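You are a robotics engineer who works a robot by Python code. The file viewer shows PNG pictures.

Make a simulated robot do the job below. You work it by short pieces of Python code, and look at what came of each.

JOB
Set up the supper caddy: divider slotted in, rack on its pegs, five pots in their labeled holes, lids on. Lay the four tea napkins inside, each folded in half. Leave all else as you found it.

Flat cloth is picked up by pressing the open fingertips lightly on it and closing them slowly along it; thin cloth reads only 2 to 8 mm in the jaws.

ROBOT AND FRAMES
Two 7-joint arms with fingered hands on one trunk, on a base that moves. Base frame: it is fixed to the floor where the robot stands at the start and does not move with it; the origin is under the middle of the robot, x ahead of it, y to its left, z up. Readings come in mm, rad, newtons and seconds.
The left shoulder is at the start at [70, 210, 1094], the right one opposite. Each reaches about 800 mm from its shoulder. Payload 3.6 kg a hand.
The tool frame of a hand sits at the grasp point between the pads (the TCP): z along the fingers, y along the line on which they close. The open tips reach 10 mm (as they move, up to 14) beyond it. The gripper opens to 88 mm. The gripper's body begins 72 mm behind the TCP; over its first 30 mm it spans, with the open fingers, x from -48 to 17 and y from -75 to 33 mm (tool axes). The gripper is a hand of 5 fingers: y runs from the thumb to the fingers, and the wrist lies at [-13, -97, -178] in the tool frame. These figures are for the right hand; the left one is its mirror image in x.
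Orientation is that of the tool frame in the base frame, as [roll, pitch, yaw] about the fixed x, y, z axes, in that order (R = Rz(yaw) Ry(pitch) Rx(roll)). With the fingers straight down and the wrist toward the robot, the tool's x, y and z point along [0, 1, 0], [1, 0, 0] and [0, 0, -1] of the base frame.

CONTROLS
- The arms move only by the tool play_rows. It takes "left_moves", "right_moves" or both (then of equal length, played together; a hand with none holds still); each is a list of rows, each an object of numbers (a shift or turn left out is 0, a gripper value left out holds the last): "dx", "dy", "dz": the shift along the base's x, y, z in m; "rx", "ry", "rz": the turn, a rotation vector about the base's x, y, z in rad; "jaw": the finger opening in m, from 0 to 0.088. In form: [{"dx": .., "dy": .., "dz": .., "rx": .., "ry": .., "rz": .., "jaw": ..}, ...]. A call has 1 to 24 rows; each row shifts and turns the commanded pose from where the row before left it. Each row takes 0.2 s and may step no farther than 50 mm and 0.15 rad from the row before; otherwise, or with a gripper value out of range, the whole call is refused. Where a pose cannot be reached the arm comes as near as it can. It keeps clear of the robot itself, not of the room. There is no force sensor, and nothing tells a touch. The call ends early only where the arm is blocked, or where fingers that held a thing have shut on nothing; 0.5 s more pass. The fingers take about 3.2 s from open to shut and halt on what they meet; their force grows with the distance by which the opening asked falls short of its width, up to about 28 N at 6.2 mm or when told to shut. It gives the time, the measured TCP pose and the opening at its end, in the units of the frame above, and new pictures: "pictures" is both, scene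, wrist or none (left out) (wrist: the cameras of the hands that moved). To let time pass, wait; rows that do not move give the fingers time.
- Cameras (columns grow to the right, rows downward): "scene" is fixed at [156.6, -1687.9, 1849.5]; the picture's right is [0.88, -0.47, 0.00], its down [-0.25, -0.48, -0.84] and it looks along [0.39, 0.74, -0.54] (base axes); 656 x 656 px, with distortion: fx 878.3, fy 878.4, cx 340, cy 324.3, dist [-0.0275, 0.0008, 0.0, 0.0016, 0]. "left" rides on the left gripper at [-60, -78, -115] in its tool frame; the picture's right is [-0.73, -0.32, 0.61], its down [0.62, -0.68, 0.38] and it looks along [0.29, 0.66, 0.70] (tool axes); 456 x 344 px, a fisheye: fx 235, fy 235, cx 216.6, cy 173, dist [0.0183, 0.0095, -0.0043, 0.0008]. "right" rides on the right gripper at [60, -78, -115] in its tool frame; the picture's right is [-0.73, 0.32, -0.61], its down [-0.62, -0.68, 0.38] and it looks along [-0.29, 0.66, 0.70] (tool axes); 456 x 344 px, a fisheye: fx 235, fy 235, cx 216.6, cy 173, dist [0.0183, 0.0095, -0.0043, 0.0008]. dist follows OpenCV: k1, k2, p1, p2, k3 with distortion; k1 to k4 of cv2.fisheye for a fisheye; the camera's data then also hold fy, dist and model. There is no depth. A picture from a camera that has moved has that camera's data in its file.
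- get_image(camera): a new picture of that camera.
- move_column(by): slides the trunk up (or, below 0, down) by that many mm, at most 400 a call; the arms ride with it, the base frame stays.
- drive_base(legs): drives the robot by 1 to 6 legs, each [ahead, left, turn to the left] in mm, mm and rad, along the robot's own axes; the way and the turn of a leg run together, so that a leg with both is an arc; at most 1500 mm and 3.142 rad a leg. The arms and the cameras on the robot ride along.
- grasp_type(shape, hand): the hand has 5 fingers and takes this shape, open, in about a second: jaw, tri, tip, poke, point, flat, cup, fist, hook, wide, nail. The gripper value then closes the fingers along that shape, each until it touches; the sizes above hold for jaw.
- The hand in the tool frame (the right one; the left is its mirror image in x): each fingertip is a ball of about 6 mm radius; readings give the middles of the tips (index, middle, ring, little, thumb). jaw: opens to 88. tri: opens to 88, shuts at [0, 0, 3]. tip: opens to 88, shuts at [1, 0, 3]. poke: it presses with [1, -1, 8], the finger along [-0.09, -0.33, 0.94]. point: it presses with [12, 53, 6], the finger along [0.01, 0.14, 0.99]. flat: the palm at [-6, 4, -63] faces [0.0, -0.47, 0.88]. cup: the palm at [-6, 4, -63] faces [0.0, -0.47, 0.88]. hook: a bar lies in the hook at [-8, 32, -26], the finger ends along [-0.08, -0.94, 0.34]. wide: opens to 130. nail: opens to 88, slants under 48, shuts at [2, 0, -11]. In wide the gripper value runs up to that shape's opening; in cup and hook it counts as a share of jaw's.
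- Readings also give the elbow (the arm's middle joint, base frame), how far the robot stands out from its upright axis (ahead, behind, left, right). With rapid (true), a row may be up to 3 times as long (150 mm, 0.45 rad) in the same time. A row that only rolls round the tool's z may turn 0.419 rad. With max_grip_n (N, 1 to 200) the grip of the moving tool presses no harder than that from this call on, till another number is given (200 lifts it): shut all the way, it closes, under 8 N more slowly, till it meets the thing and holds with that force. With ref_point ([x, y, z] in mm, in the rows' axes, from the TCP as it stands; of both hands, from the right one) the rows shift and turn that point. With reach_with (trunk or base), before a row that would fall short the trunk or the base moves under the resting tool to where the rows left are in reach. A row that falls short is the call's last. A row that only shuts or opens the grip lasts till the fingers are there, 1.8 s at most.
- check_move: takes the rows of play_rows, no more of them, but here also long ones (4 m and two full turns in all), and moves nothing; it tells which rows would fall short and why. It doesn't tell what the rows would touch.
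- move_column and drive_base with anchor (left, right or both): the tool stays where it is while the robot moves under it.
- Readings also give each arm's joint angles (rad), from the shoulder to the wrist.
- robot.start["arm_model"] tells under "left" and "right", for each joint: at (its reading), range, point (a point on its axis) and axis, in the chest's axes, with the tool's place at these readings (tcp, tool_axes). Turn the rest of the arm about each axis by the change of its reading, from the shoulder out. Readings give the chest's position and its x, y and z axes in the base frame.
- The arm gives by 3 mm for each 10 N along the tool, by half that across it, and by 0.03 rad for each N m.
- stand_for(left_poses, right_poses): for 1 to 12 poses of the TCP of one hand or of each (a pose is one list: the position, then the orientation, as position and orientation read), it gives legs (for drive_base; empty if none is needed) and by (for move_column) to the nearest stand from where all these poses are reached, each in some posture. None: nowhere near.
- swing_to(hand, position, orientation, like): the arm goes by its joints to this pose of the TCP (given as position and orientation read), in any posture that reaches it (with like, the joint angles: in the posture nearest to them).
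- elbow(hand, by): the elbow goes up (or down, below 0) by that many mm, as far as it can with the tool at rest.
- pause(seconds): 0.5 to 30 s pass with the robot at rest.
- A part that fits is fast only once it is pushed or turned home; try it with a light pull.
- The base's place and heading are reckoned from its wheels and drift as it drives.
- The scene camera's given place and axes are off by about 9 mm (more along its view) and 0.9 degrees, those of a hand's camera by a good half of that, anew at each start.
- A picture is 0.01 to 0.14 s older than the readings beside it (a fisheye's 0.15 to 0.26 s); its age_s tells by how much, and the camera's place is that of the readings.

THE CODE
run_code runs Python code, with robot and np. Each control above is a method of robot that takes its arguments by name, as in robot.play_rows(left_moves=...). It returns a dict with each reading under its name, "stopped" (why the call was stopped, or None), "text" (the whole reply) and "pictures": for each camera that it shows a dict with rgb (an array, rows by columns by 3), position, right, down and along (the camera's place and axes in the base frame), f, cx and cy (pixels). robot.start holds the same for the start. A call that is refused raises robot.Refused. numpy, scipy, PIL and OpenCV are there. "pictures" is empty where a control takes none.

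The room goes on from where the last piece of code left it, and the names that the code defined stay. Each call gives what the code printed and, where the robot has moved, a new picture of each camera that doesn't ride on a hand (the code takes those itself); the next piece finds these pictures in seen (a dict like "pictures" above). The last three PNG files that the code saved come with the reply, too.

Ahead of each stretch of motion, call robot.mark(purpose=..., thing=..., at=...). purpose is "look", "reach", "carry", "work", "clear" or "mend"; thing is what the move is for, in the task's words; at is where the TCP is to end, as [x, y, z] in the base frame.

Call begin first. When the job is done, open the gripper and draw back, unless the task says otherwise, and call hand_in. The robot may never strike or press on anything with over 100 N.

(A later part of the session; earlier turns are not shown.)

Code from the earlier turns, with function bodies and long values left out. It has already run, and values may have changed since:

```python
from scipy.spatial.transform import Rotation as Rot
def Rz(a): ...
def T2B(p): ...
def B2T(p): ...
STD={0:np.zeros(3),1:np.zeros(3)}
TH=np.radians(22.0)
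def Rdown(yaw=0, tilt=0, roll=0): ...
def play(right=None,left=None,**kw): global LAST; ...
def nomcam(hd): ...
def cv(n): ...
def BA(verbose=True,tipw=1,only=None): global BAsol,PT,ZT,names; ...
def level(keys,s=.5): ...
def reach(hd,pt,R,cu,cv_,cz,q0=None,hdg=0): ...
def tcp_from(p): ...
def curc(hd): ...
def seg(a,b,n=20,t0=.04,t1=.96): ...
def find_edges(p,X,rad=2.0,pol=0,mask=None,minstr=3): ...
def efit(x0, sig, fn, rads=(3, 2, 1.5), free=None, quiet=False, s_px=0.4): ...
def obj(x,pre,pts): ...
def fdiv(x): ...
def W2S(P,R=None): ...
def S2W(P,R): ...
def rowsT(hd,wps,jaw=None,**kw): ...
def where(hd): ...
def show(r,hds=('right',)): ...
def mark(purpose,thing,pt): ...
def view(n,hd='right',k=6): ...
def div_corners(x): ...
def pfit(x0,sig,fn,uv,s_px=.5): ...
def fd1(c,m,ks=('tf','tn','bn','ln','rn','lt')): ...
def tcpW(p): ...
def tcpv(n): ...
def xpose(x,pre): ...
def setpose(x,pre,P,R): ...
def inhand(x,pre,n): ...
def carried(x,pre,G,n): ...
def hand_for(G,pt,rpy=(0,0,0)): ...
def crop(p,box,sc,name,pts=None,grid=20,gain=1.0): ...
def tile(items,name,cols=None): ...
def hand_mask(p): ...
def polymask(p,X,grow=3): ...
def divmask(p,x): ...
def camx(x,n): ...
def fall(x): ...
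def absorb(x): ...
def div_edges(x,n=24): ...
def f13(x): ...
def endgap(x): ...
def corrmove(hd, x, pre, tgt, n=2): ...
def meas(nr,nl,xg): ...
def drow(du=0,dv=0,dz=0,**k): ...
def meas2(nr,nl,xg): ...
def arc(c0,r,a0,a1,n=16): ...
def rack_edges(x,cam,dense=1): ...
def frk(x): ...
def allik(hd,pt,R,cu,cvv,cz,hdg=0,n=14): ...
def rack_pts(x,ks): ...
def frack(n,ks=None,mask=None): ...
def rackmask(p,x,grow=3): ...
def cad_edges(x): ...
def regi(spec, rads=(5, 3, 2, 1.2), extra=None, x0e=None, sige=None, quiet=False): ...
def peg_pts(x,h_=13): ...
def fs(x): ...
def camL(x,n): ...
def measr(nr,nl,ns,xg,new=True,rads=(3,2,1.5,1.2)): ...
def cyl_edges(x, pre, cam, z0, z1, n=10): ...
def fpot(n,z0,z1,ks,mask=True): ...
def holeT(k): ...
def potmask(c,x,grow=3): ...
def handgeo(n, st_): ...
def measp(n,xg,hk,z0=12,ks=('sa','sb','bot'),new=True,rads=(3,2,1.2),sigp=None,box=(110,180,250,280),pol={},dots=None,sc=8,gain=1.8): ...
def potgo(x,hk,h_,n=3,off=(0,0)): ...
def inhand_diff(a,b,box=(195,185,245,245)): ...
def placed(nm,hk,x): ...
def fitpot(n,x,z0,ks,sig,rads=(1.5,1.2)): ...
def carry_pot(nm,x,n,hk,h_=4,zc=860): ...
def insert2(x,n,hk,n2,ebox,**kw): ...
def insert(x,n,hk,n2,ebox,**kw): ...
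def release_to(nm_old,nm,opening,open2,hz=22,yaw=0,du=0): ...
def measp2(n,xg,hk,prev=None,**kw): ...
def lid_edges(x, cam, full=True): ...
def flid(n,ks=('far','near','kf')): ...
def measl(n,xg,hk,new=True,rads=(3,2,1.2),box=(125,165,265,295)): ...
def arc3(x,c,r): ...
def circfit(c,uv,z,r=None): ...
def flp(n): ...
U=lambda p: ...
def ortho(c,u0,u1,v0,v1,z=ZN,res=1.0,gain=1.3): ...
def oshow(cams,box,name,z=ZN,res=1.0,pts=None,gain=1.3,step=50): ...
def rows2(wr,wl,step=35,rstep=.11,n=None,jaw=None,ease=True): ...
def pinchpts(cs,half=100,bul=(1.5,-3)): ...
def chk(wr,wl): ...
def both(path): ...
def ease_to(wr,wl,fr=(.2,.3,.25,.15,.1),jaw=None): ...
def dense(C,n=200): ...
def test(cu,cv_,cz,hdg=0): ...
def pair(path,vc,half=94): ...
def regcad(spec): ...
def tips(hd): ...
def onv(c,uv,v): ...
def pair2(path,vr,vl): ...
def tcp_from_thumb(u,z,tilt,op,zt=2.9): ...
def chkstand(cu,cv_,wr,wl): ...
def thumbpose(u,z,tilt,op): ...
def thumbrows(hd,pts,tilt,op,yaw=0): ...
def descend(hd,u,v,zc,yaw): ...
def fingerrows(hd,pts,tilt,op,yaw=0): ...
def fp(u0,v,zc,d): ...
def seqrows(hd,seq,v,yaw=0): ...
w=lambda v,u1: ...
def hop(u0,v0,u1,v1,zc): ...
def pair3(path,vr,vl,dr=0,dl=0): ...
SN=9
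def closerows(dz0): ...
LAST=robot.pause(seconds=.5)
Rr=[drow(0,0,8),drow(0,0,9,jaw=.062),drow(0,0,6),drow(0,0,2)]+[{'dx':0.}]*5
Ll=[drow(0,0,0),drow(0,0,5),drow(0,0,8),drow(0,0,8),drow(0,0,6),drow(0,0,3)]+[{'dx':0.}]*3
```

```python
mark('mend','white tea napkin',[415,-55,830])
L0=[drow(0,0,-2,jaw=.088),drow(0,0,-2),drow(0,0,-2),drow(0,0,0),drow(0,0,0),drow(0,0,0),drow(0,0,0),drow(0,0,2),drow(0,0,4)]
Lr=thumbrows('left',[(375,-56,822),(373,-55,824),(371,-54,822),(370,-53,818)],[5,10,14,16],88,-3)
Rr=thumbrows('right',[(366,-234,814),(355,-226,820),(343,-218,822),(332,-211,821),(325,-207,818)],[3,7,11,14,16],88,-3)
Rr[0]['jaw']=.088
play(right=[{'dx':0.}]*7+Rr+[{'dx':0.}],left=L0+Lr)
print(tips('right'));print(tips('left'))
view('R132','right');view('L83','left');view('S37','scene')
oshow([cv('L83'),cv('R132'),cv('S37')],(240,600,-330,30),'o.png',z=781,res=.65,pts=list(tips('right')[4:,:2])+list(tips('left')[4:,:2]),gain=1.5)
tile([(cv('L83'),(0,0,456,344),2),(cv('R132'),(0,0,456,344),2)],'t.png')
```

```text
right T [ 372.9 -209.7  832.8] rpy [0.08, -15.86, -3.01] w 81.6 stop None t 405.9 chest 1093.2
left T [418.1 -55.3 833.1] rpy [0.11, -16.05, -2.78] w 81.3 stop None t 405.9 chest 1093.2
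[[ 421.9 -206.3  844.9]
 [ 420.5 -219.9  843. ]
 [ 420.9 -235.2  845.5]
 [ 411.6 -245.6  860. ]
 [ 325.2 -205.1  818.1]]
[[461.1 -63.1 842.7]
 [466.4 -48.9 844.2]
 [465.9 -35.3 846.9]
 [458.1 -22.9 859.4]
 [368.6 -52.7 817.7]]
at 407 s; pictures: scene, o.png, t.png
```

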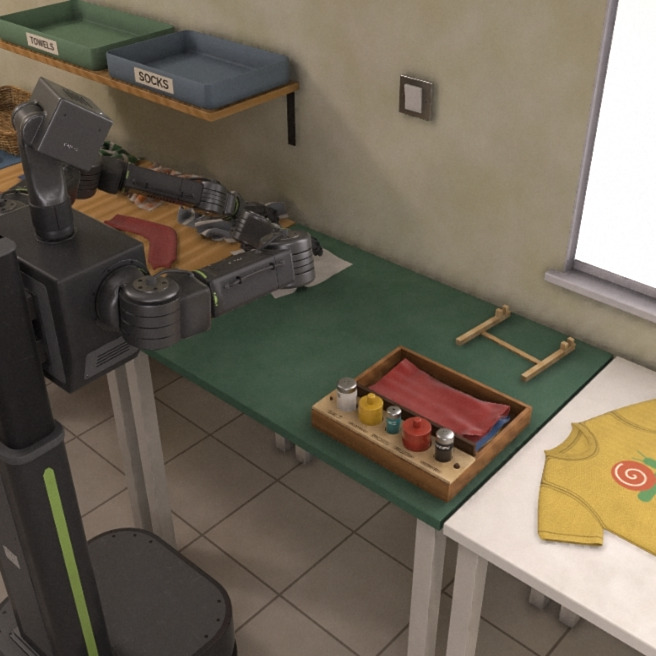

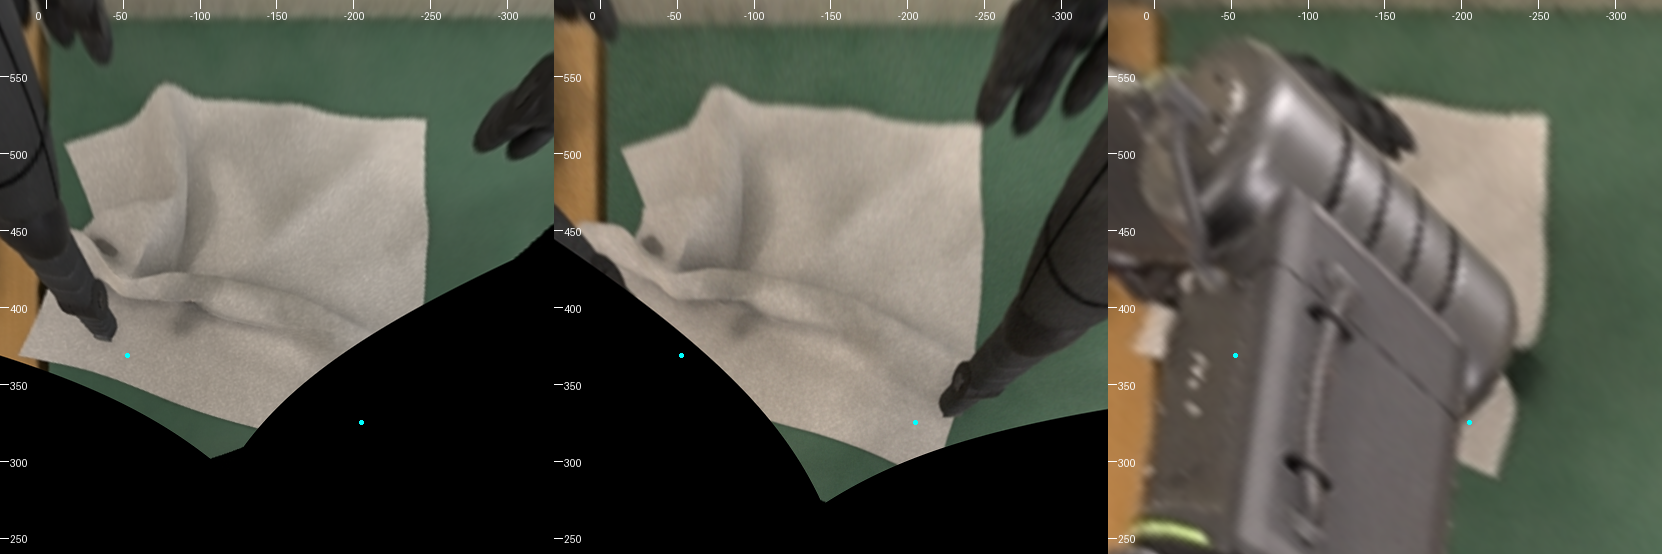

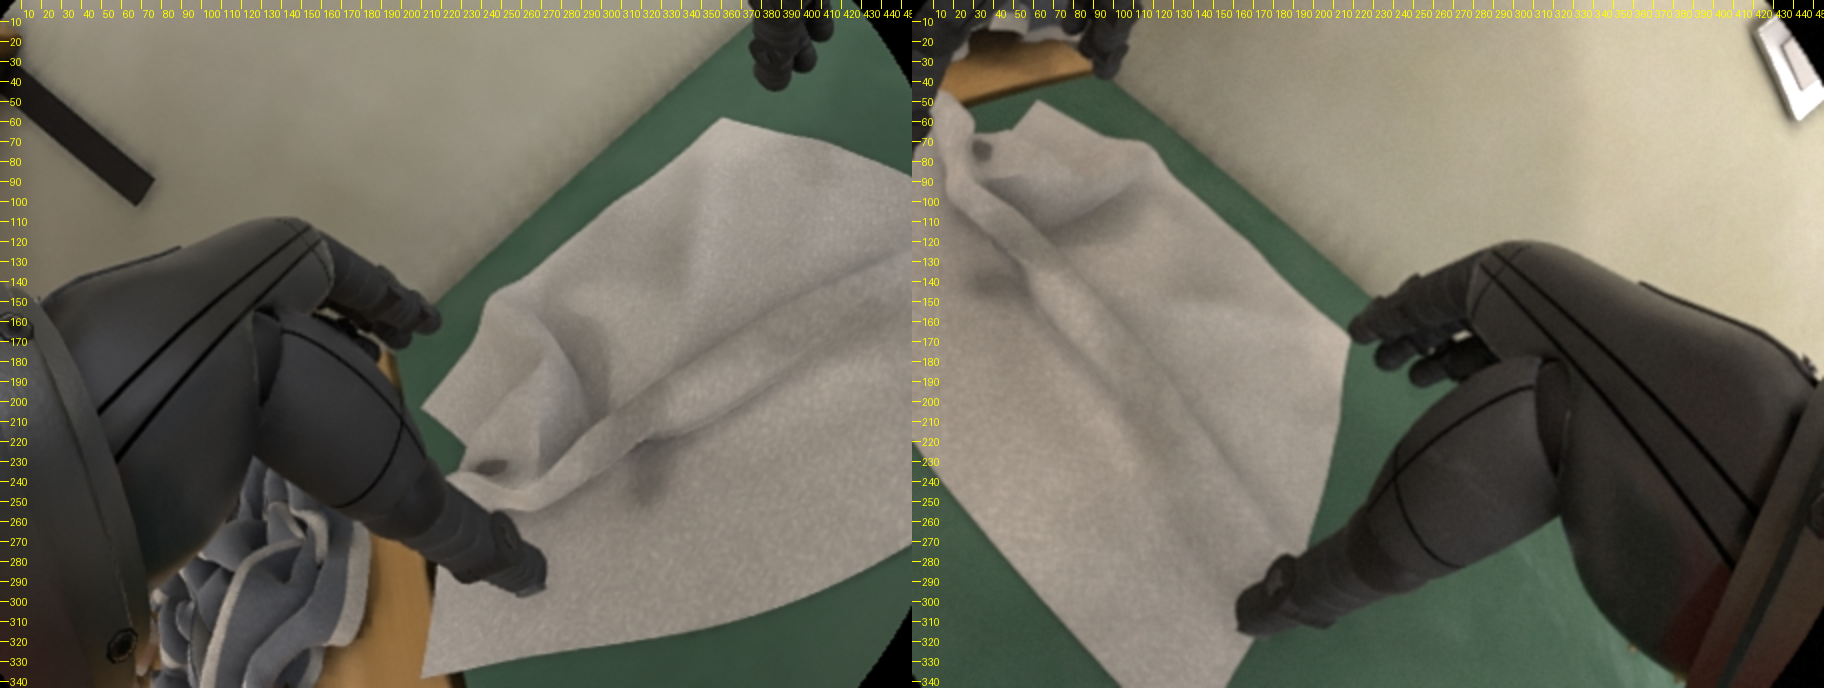

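```python
mark('mend','white tea napkin',[296,-264,799])
Lp=[(373,-42,806),(376,-33,793),(376,-32,787),(376,-32,785.0),(376,-32,785.0)]
Rp=[(322,-203,806),(318,-200,793),(318,-200,786),(318,-200,783.6),(318,-200,783.6)]
fr=np.cumsum([.04,.08,.1,.11,.11,.11,.11,.11,.1,.08,.05])
m0=np.array([347,-116.]);m1=np.array([245,-172.]);a0=np.arctan2(58,168);a1=0.
for f in fr:
    g=min(1,f*1.35)
    m=m0+(m1-m0)*np.array([f,min(1,f*1.2)]);a=a0+(a1-a0)*g;h=(177.7+1.5*f)/2
    Lp.append((m[0]+h*np.sin(a),m[1]+h*np.cos(a),785.0));Rp.append((m[0]-h*np.sin(a),m[1]-h*np.cos(a),783.6))
print(np.round(Lp,0).tolist());print(np.round(Rp,0).tolist())
play(right=thumbrows('right',Rp,16,88,-3),left=thumbrows('left',Lp,16,88,-3))
print(tips('right')[4],tips('left')[4])
view('R133','right');view('L84','left');view('S38','scene')
oshow([cv('L84'),cv('R133'),cv('S38')],(180,540,-340,20),'o.png',z=781,res=.65,pts=list(tips('right')[4:,:2])+list(tips('left')[4:,:2]),gain=1.5)
tile([(cv('L84'),(0,0,456,344),2),(cv('R133'),(0,0,456,344),2)],'t.png')
```

```text
[[373.0, -42.0, 806.0], [376.0, -33.0, 793.0], [376.0, -32.0, 787.0], [376.0, -32.0, 785.0], [376.0, -32.0, 785.0], [370.0, -34.0, 785.0], [359.0, -39.0, 785.0], [345.0, -44.0, 785.0], [330.0, -51.0, 785.0], [314.0, -57.0, 785.0], [299.0, -64.0, 785.0], [283.0, -71.0, 785.0], [268.0, -78.0, 785.0], [258.0, -82.0, 785.0], [250.0, -82.0, 785.0], [245.0, -82.0, 785.0]]
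[[322.0, -203.0, 806.0], [318.0, -200.0, 793.0], [318.0, -200.0, 786.0], [318.0, -200.0, 784.0], [318.0, -200.0, 784.0], [315.0, -203.0, 784.0], [310.0, -210.0, 784.0], [304.0, -217.0, 784.0], [297.0, -226.0, 784.0], [290.0, -234.0, 784.0], [283.0, -242.0, 784.0], [276.0, -250.0, 784.0], [268.0, -257.0, 784.0], [258.0, -262.0, 784.0], [250.0, -262.0, 784.0], [245.0, -262.0, 784.0]]
right T [ 293.  -264.3  799.8] rpy [-0.11, -15.88, -2.99] w 84.2 stop None t 411.5 chest 1095.2
left T [292.9 -85.3 800.9] rpy [0.06, -15.88, -3.25] w 84.5 stop None t 411.5 chest 1095.2
[ 245.  -262.2  785.1] [246.4 -83.9 786.1]
at 412 s; pictures: scene, o.png, t.png
```

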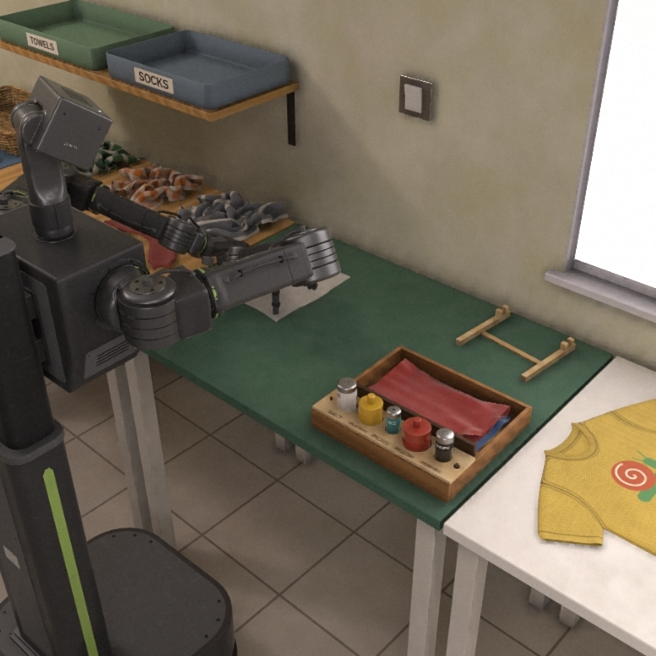

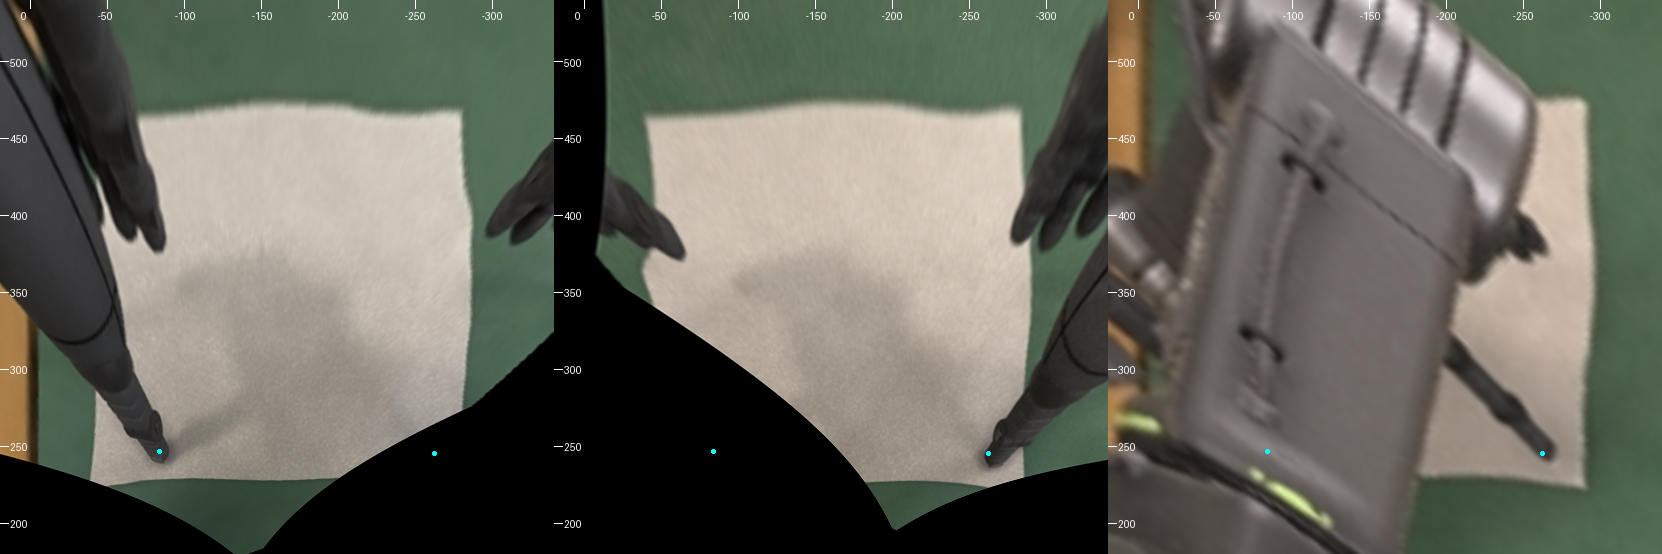

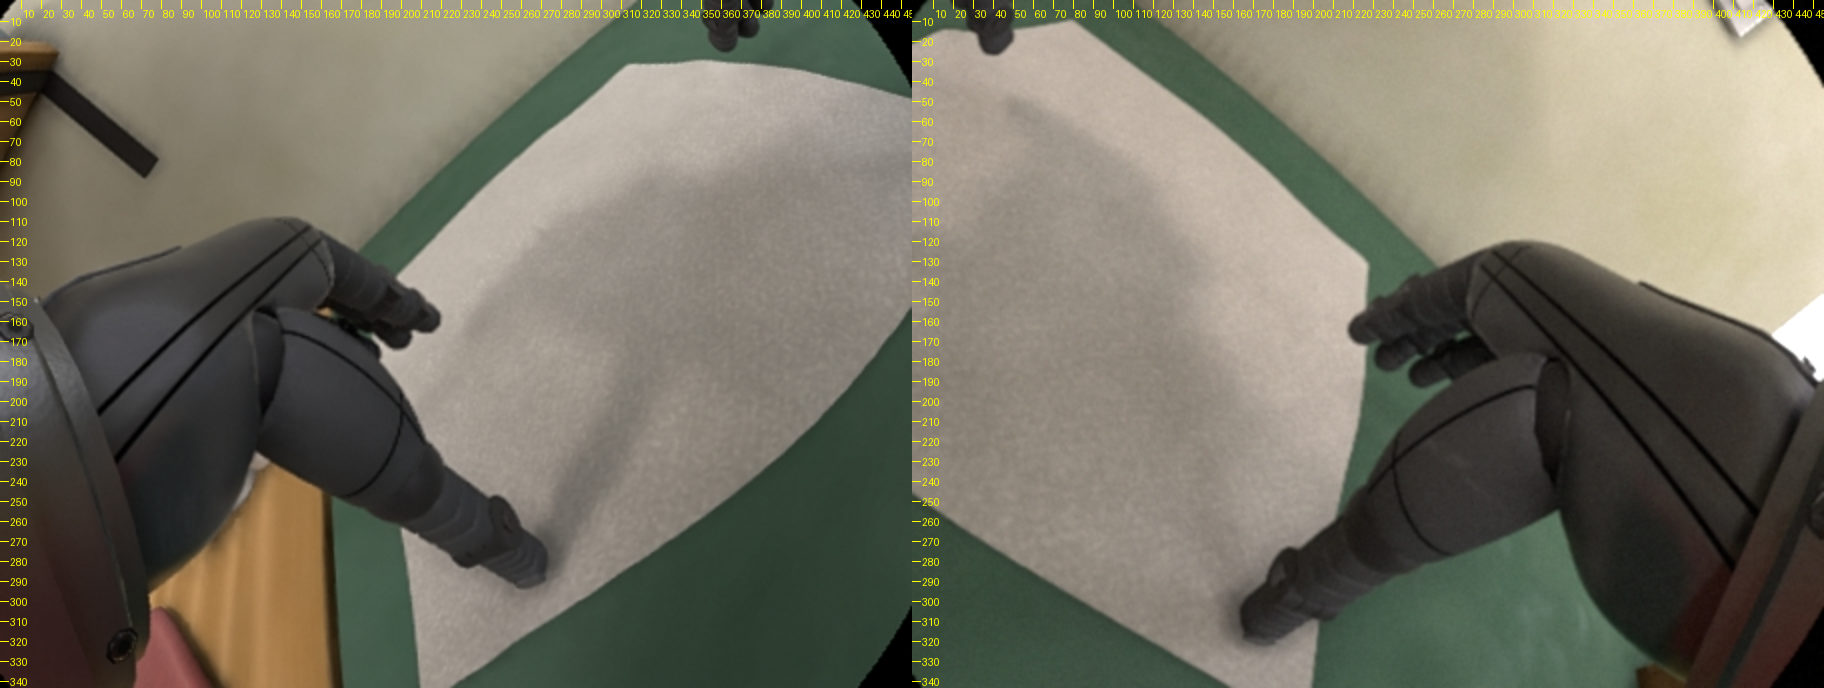

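```python
mark('reach','white tea napkin',[345.5,-255,788])
sr=[(293.5,807,16,None),(300,816,13,62),(314,818,9,None),(329,815,5,None),(340,809,2,None),(345,801,.7,None),(345.5,795,.7,None),(345.5,793,.7,None)]
def seqv(hd,seq,vs,yaws):
    P,R=curc(hd);rows=[]
    for (u,z,t,j),v,yw in zip(seq,vs,yaws):
        Q,S=W2S(T2B([u,v,z]),Rdown(yw,t));d=(Q-P)/1000;rv=Rot.from_matrix(S@R.T).as_rotvec()
        r=dict(zip(['dx','dy','dz','rx','ry','rz'],map(float,[*d,*rv])))
        if j is not None: r['jaw']=float(j)/1000
        rows.append(r);P,R=Q,S
    return rows
yw=[-3,-2.5,-1.8,-1,-.4,0,0,0]
A=seqv('right',sr,[-264,-263,-260,-257,-255.5,-255,-255,-255],yw)
B=seqv('left',[(u+1.5*(u-293)/52,z,t,j) for u,z,t,j in sr],[-85,-84,-81,-78,-76.5,-76,-76,-76],yw)
play(right=A,left=B)
print(tips('right'));print(tips('left'))
print(B2T(S2W(np.array(LAST['left_elbow']),np.eye(3))[0]))
view('R134','right');view('L85','left')
oshow([cv('L85'),cv('R134')],(180,540,-340,20),'o.png',z=781,res=.5,pts=list(tips('right')[:,:2])+list(tips('left')[:,:2]),gain=1.5)
```

```text
right T [ 346.  -254.9  792. ] rpy [0.08, -1.08, 0.0] w 62.4 stop None t 414.1 chest 1093.0
left T [347.3 -75.6 792.1] rpy [-0.18, -0.88, -0.05] w 61.8 stop None t 414.1 chest 1093.0
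[[ 383.2 -248.6  789.8]
 [ 383.3 -262.7  789.3]
 [ 385.1 -276.4  792.5]
 [ 384.  -289.7  803.8]
 [ 308.4 -254.6  788.1]]
[[383.3 -81.6 789.1]
 [382.7 -67.1 788.8]
 [383.  -52.9 793.2]
 [384.  -41.2 803.9]
 [307.6 -76.3 788.6]]
[  39.   121.9 1070. ]
at 414 s; pictures: scene, o.png
```

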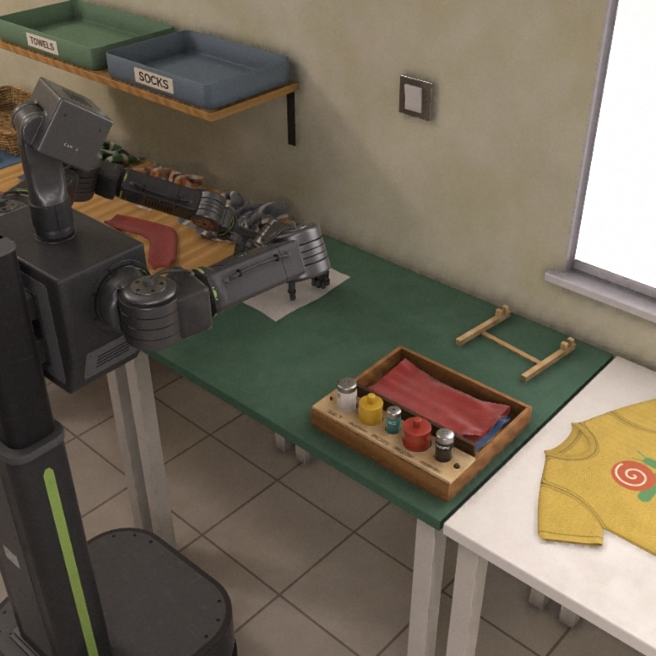

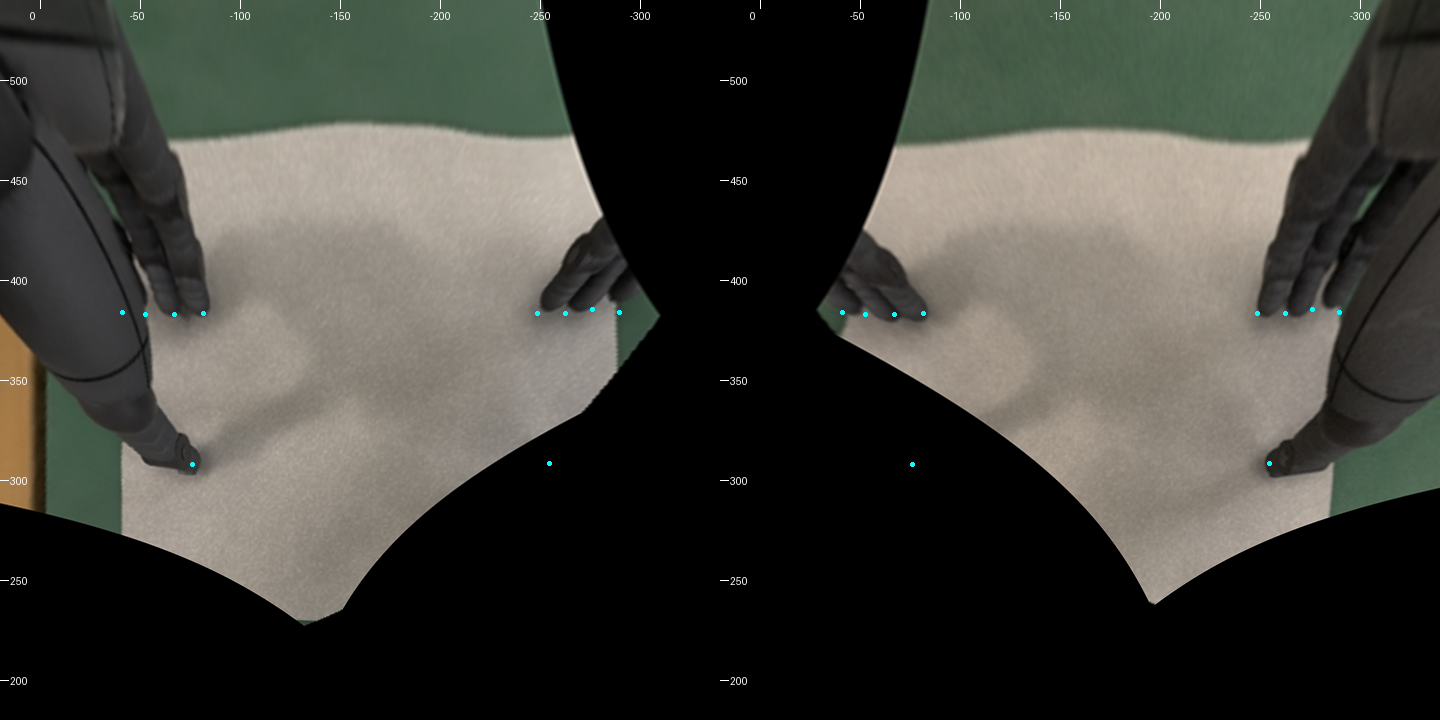

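```python
def trow(du,dv,dz,dt,**k):
    r=drow(du,dv,dz,**k);ax=Rz(TH-STD[SN][2])@np.array([0,-np.radians(dt),0]);r.update(rx=float(ax[0]),ry=float(ax[1]),rz=float(ax[2]));return r
play(right=[trow(0,0,-3.2,-.8),trow(0,0,-1.8,0)],left=[trow(.5,0,-2.7,-.4),trow(0,0,-1.5,0)])
print(tips('right'));print(tips('left'))
```

```text
right T [ 345.9 -254.5  788.8] rpy [0.09, -0.32, -0.0] w 62.1 stop None t 415.1 chest 1093.3
left T [348.  -75.5 789.8] rpy [-0.19, -0.43, -0.03] w 61.8 stop None t 415.1 chest 1093.3
[[ 383.  -248.1  786. ]
 [ 383.  -262.2  785.6]
 [ 384.9 -275.9  788.8]
 [ 383.9 -289.3  800. ]
 [ 308.1 -254.2  785.3]]
[[384.2 -81.3 786.5]
 [383.5 -66.8 786.3]
 [383.9 -52.6 790.6]
 [384.9 -40.9 801.3]
 [308.4 -76.  786.6]]
at 415 s; pictures: scene
```

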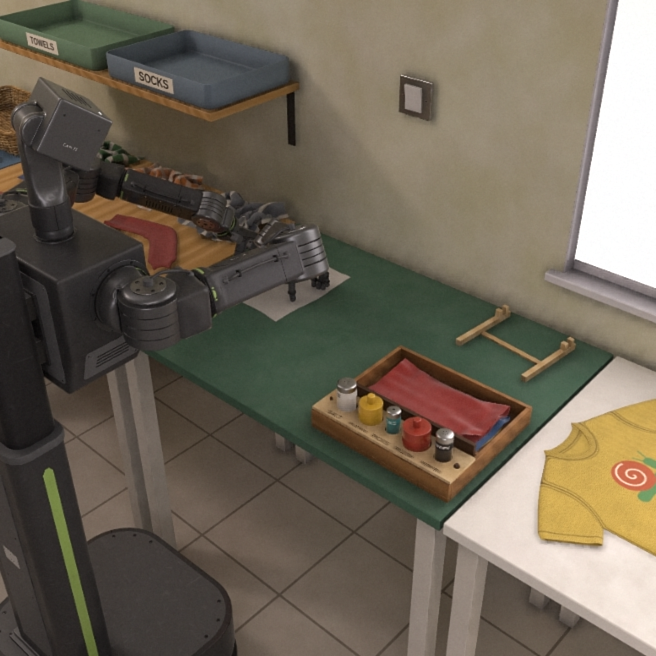

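```python
mark('work','white tea napkin',[354,-254.5,789])
def closerows(adv=8):
    r=[drow(adv/6,0,0) for i in range(6)]+[{'dx':0.}]*6
    r[0]['jaw']=0.; return r
play(right=closerows(),left=closerows())
print(tips('right'));print(tips('left'))
view('R135','right');view('L86','left')
view('R136','right');view('L87','left')
oshow([cv('L87'),cv('R136')],(210,510,-320,-10),'o.png',z=781,res=.4,pts=list(tips('right')[:,:2])+list(tips('left')[:,:2]),gain=1.5)
tile([(cv('L87'),(0,0,456,344),2),(cv('R136'),(0,0,456,344),2)],'t.png')
```

```text
right T [ 352.9 -255.1  788.6] rpy [0.07, -0.3, -0.02] w 8.3 stop None t 418.2 chest 1093.1
left T [355.2 -75.5 789.4] rpy [-0.24, -0.21, -0.07] w 9.6 stop None t 418.2 chest 1093.1
[[ 353.7 -249.   785.8]
 [ 358.3 -263.2  785.6]
 [ 352.  -276.8  788.7]
 [ 353.8 -288.5  799.2]
 [ 337.1 -254.   786.6]]
[[351.  -79.7 787.2]
 [365.4 -66.8 786.4]
 [356.5 -52.5 789.4]
 [357.1 -40.1 799.8]
 [339.1 -76.2 788.1]]
at 419 s; pictures: scene, o.png, t.png
```

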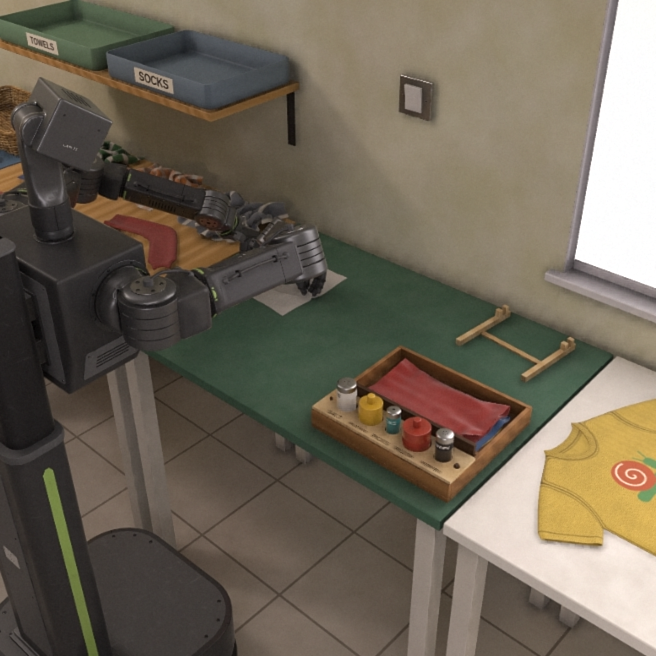

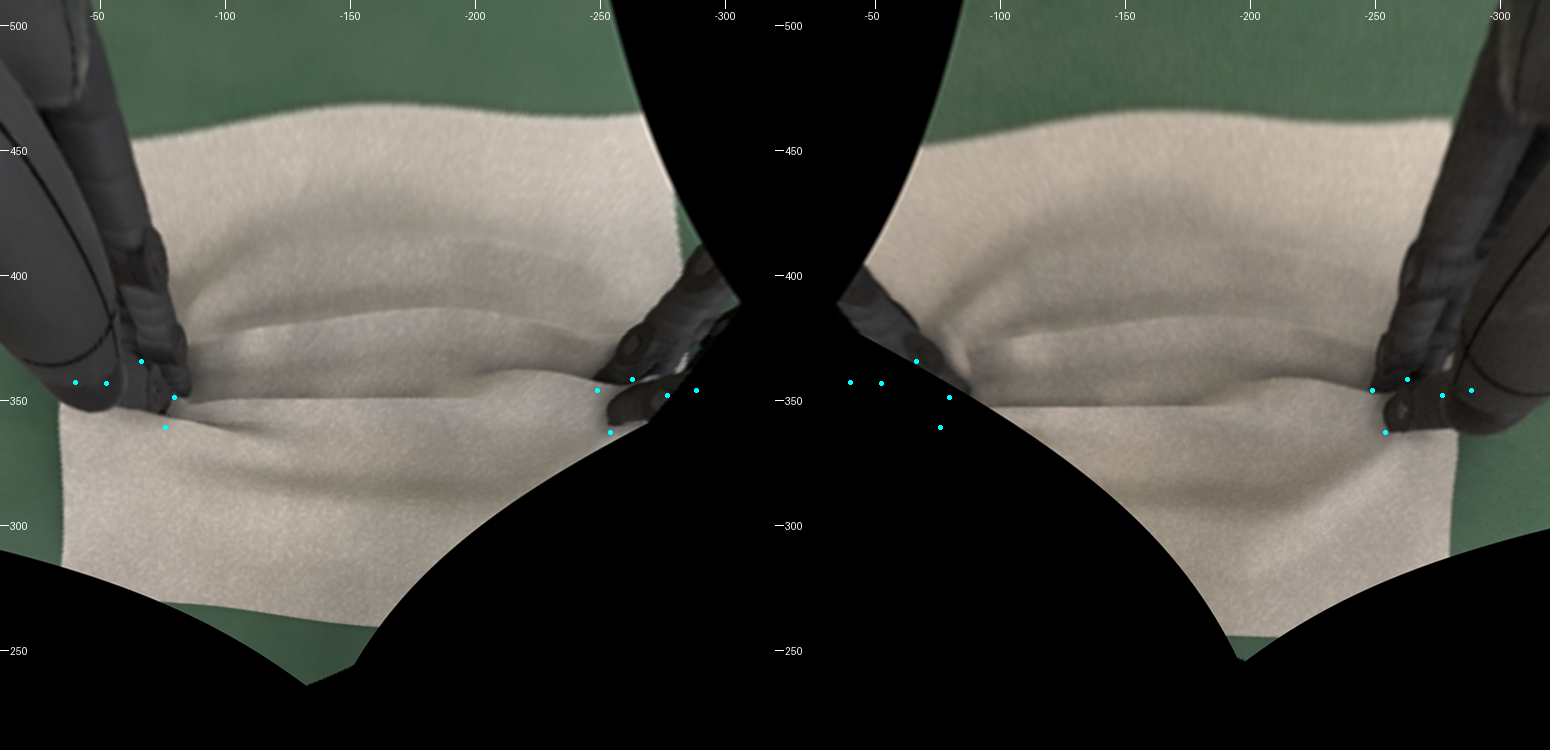

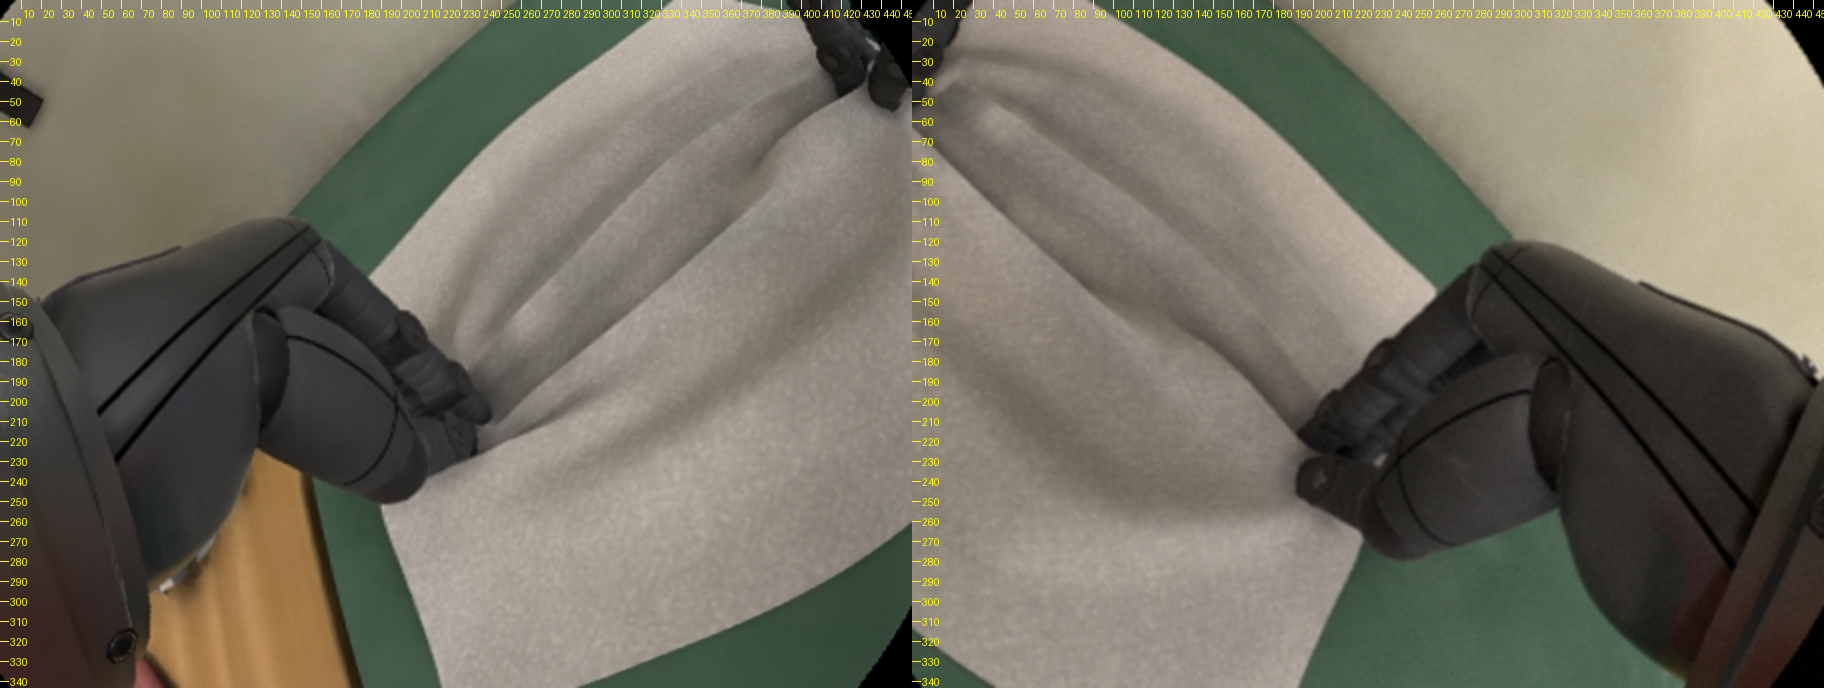

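```python
mark('carry','white tea napkin',[353,-255,829])
up=[drow(0,0,z) for z in (3,5,7,8,8,6,3)]
play(right=up,left=up)
print(tips('right'));print(tips('left'))
view('R137','right');view('L88','left');view('S39','scene')
oshow([cv('L88'),cv('R137')],(210,510,-320,-10),'o.png',z=781,res=.4,pts=list(tips('right')[:,:2])+list(tips('left')[:,:2]),gain=1.5)
tile([(cv('L88'),(0,0,456,344),2),(cv('R137'),(0,0,456,344),2)],'t.png')
```

```text
right T [ 353.6 -254.8  827.2] rpy [0.09, -0.32, -0.02] w 0.0 stop None t 421.2 chest 1089.7
left T [355.9 -75.7 828.1] rpy [-0.27, -0.36, -0.02] w 0.0 stop None t 421.2 chest 1089.7
[[ 354.4 -248.8  824.2]
 [ 354.  -261.1  823.7]
 [ 352.6 -276.6  827.1]
 [ 354.4 -288.4  837.6]
 [ 344.8 -254.7  825.6]]
[[353.4 -81.8 825.5]
 [360.7 -67.4 825.5]
 [353.8 -52.6 827.9]
 [354.6 -39.9 837.6]
 [351.9 -74.3 827.8]]
at 421 s; pictures: scene, o.png, t.png
```

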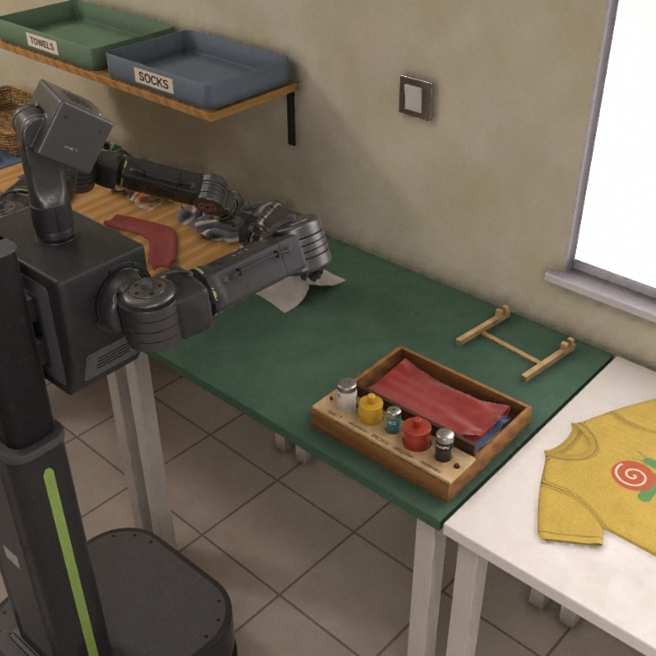

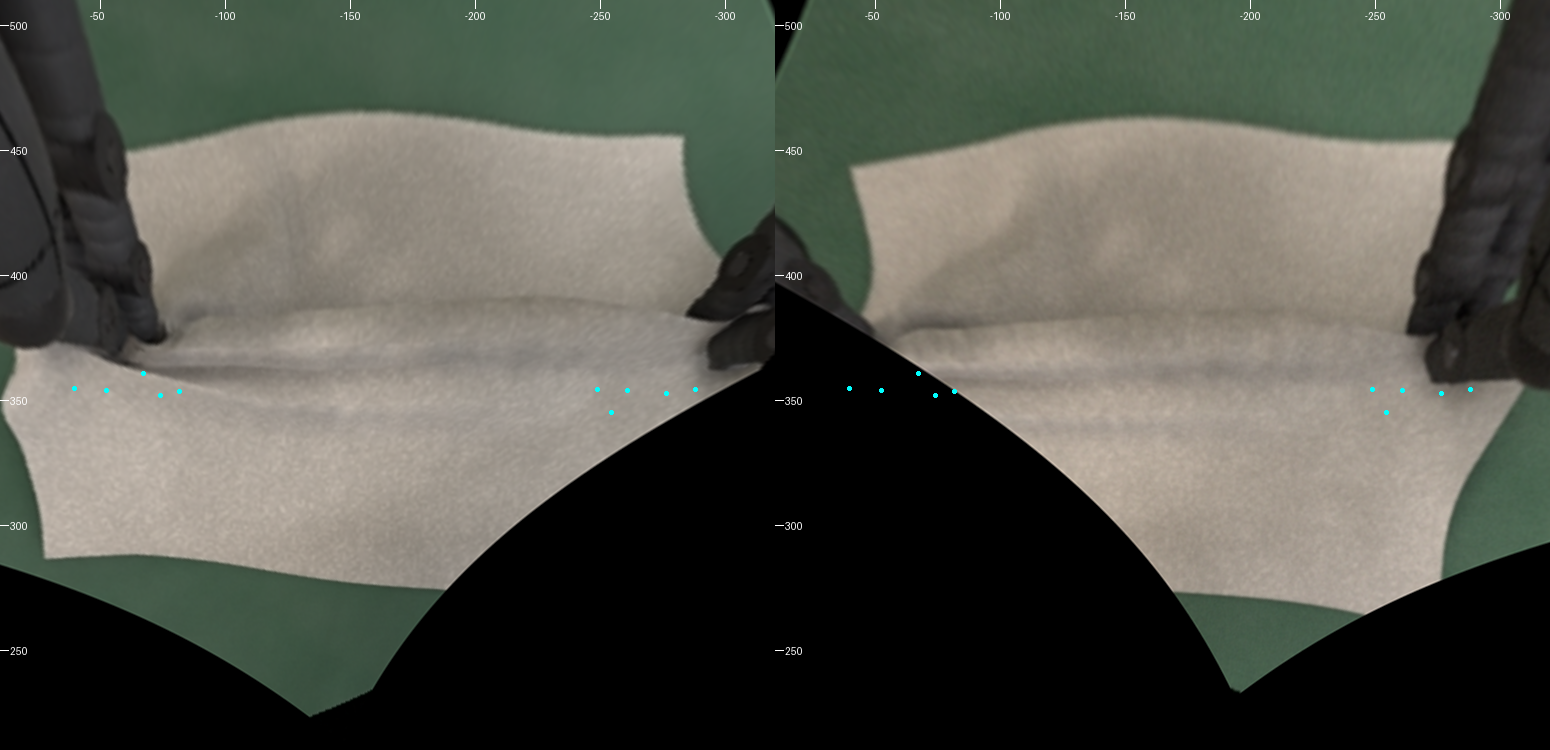

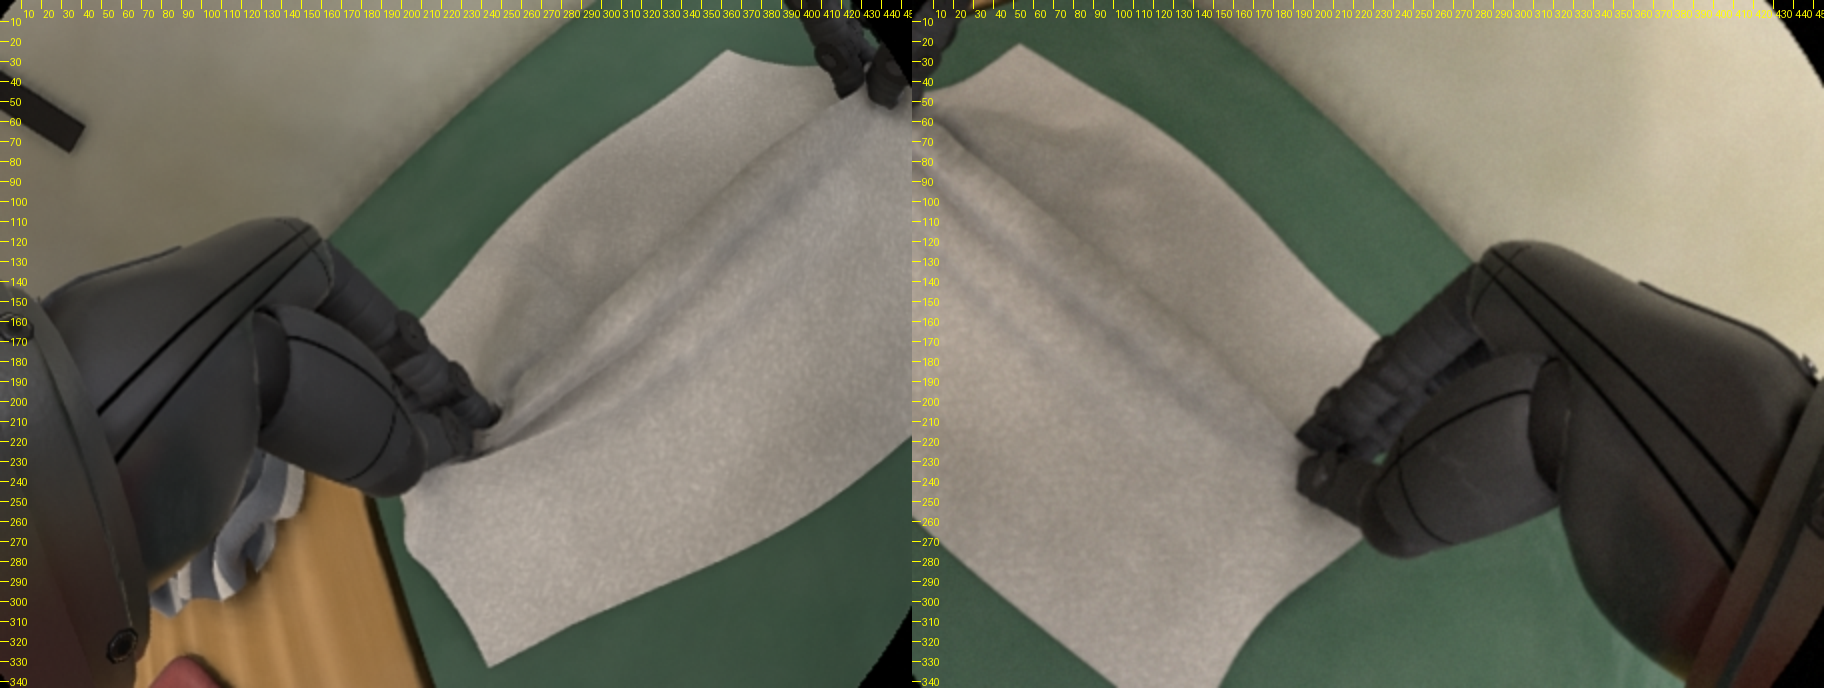

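```python
path=[(347,-172,880),(325,-225,935),(272,-350,964),(215,-470,968)]
wr=[([u,v-89.6,z],Rdown(0,.3)) for u,v,z in path];wl=[([u+1,v+89.6,z+1],Rdown(0,.3)) for u,v,z in path]
chk(wr,wl)
mark('carry','white tea napkin',[240,-821,835])
A,B=rows2(wr,wl,step=24)
print(len(A))
play(right=A,left=B)
print(tips('right'));print(tips('left'))
view('R138','right');view('L89','left');view('S40','scene')
tile([(cv('L89'),(0,0,456,344),2),(cv('R138'),(0,0,456,344),2)],'t.png')
tile([(cv('S40'),(220,180,460,420),4)],'s.png')
```

```text
every row is in reach
18
right T [ 215.  -559.6  967.6] rpy [-0.08, -0.19, -0.02] w 0.0 stop None t 426.2 chest 1092.0
left T [ 216.1 -379.9  969.1] rpy [0.15, -0.17, 0.01] w 0.0 stop None t 426.2 chest 1092.0
[[ 215.9 -553.7  965. ]
 [ 215.5 -566.   964.5]
 [ 214.2 -581.5  968. ]
 [ 216.  -593.2  978.6]
 [ 206.4 -559.6  966.5]]
[[ 213.8 -385.7  966.4]
 [ 221.1 -371.3  966.4]
 [ 214.2 -356.6  968.9]
 [ 215.  -344.   978.8]
 [ 212.3 -378.3  968.7]]
at 427 s; pictures: scene, t.png, s.png
```

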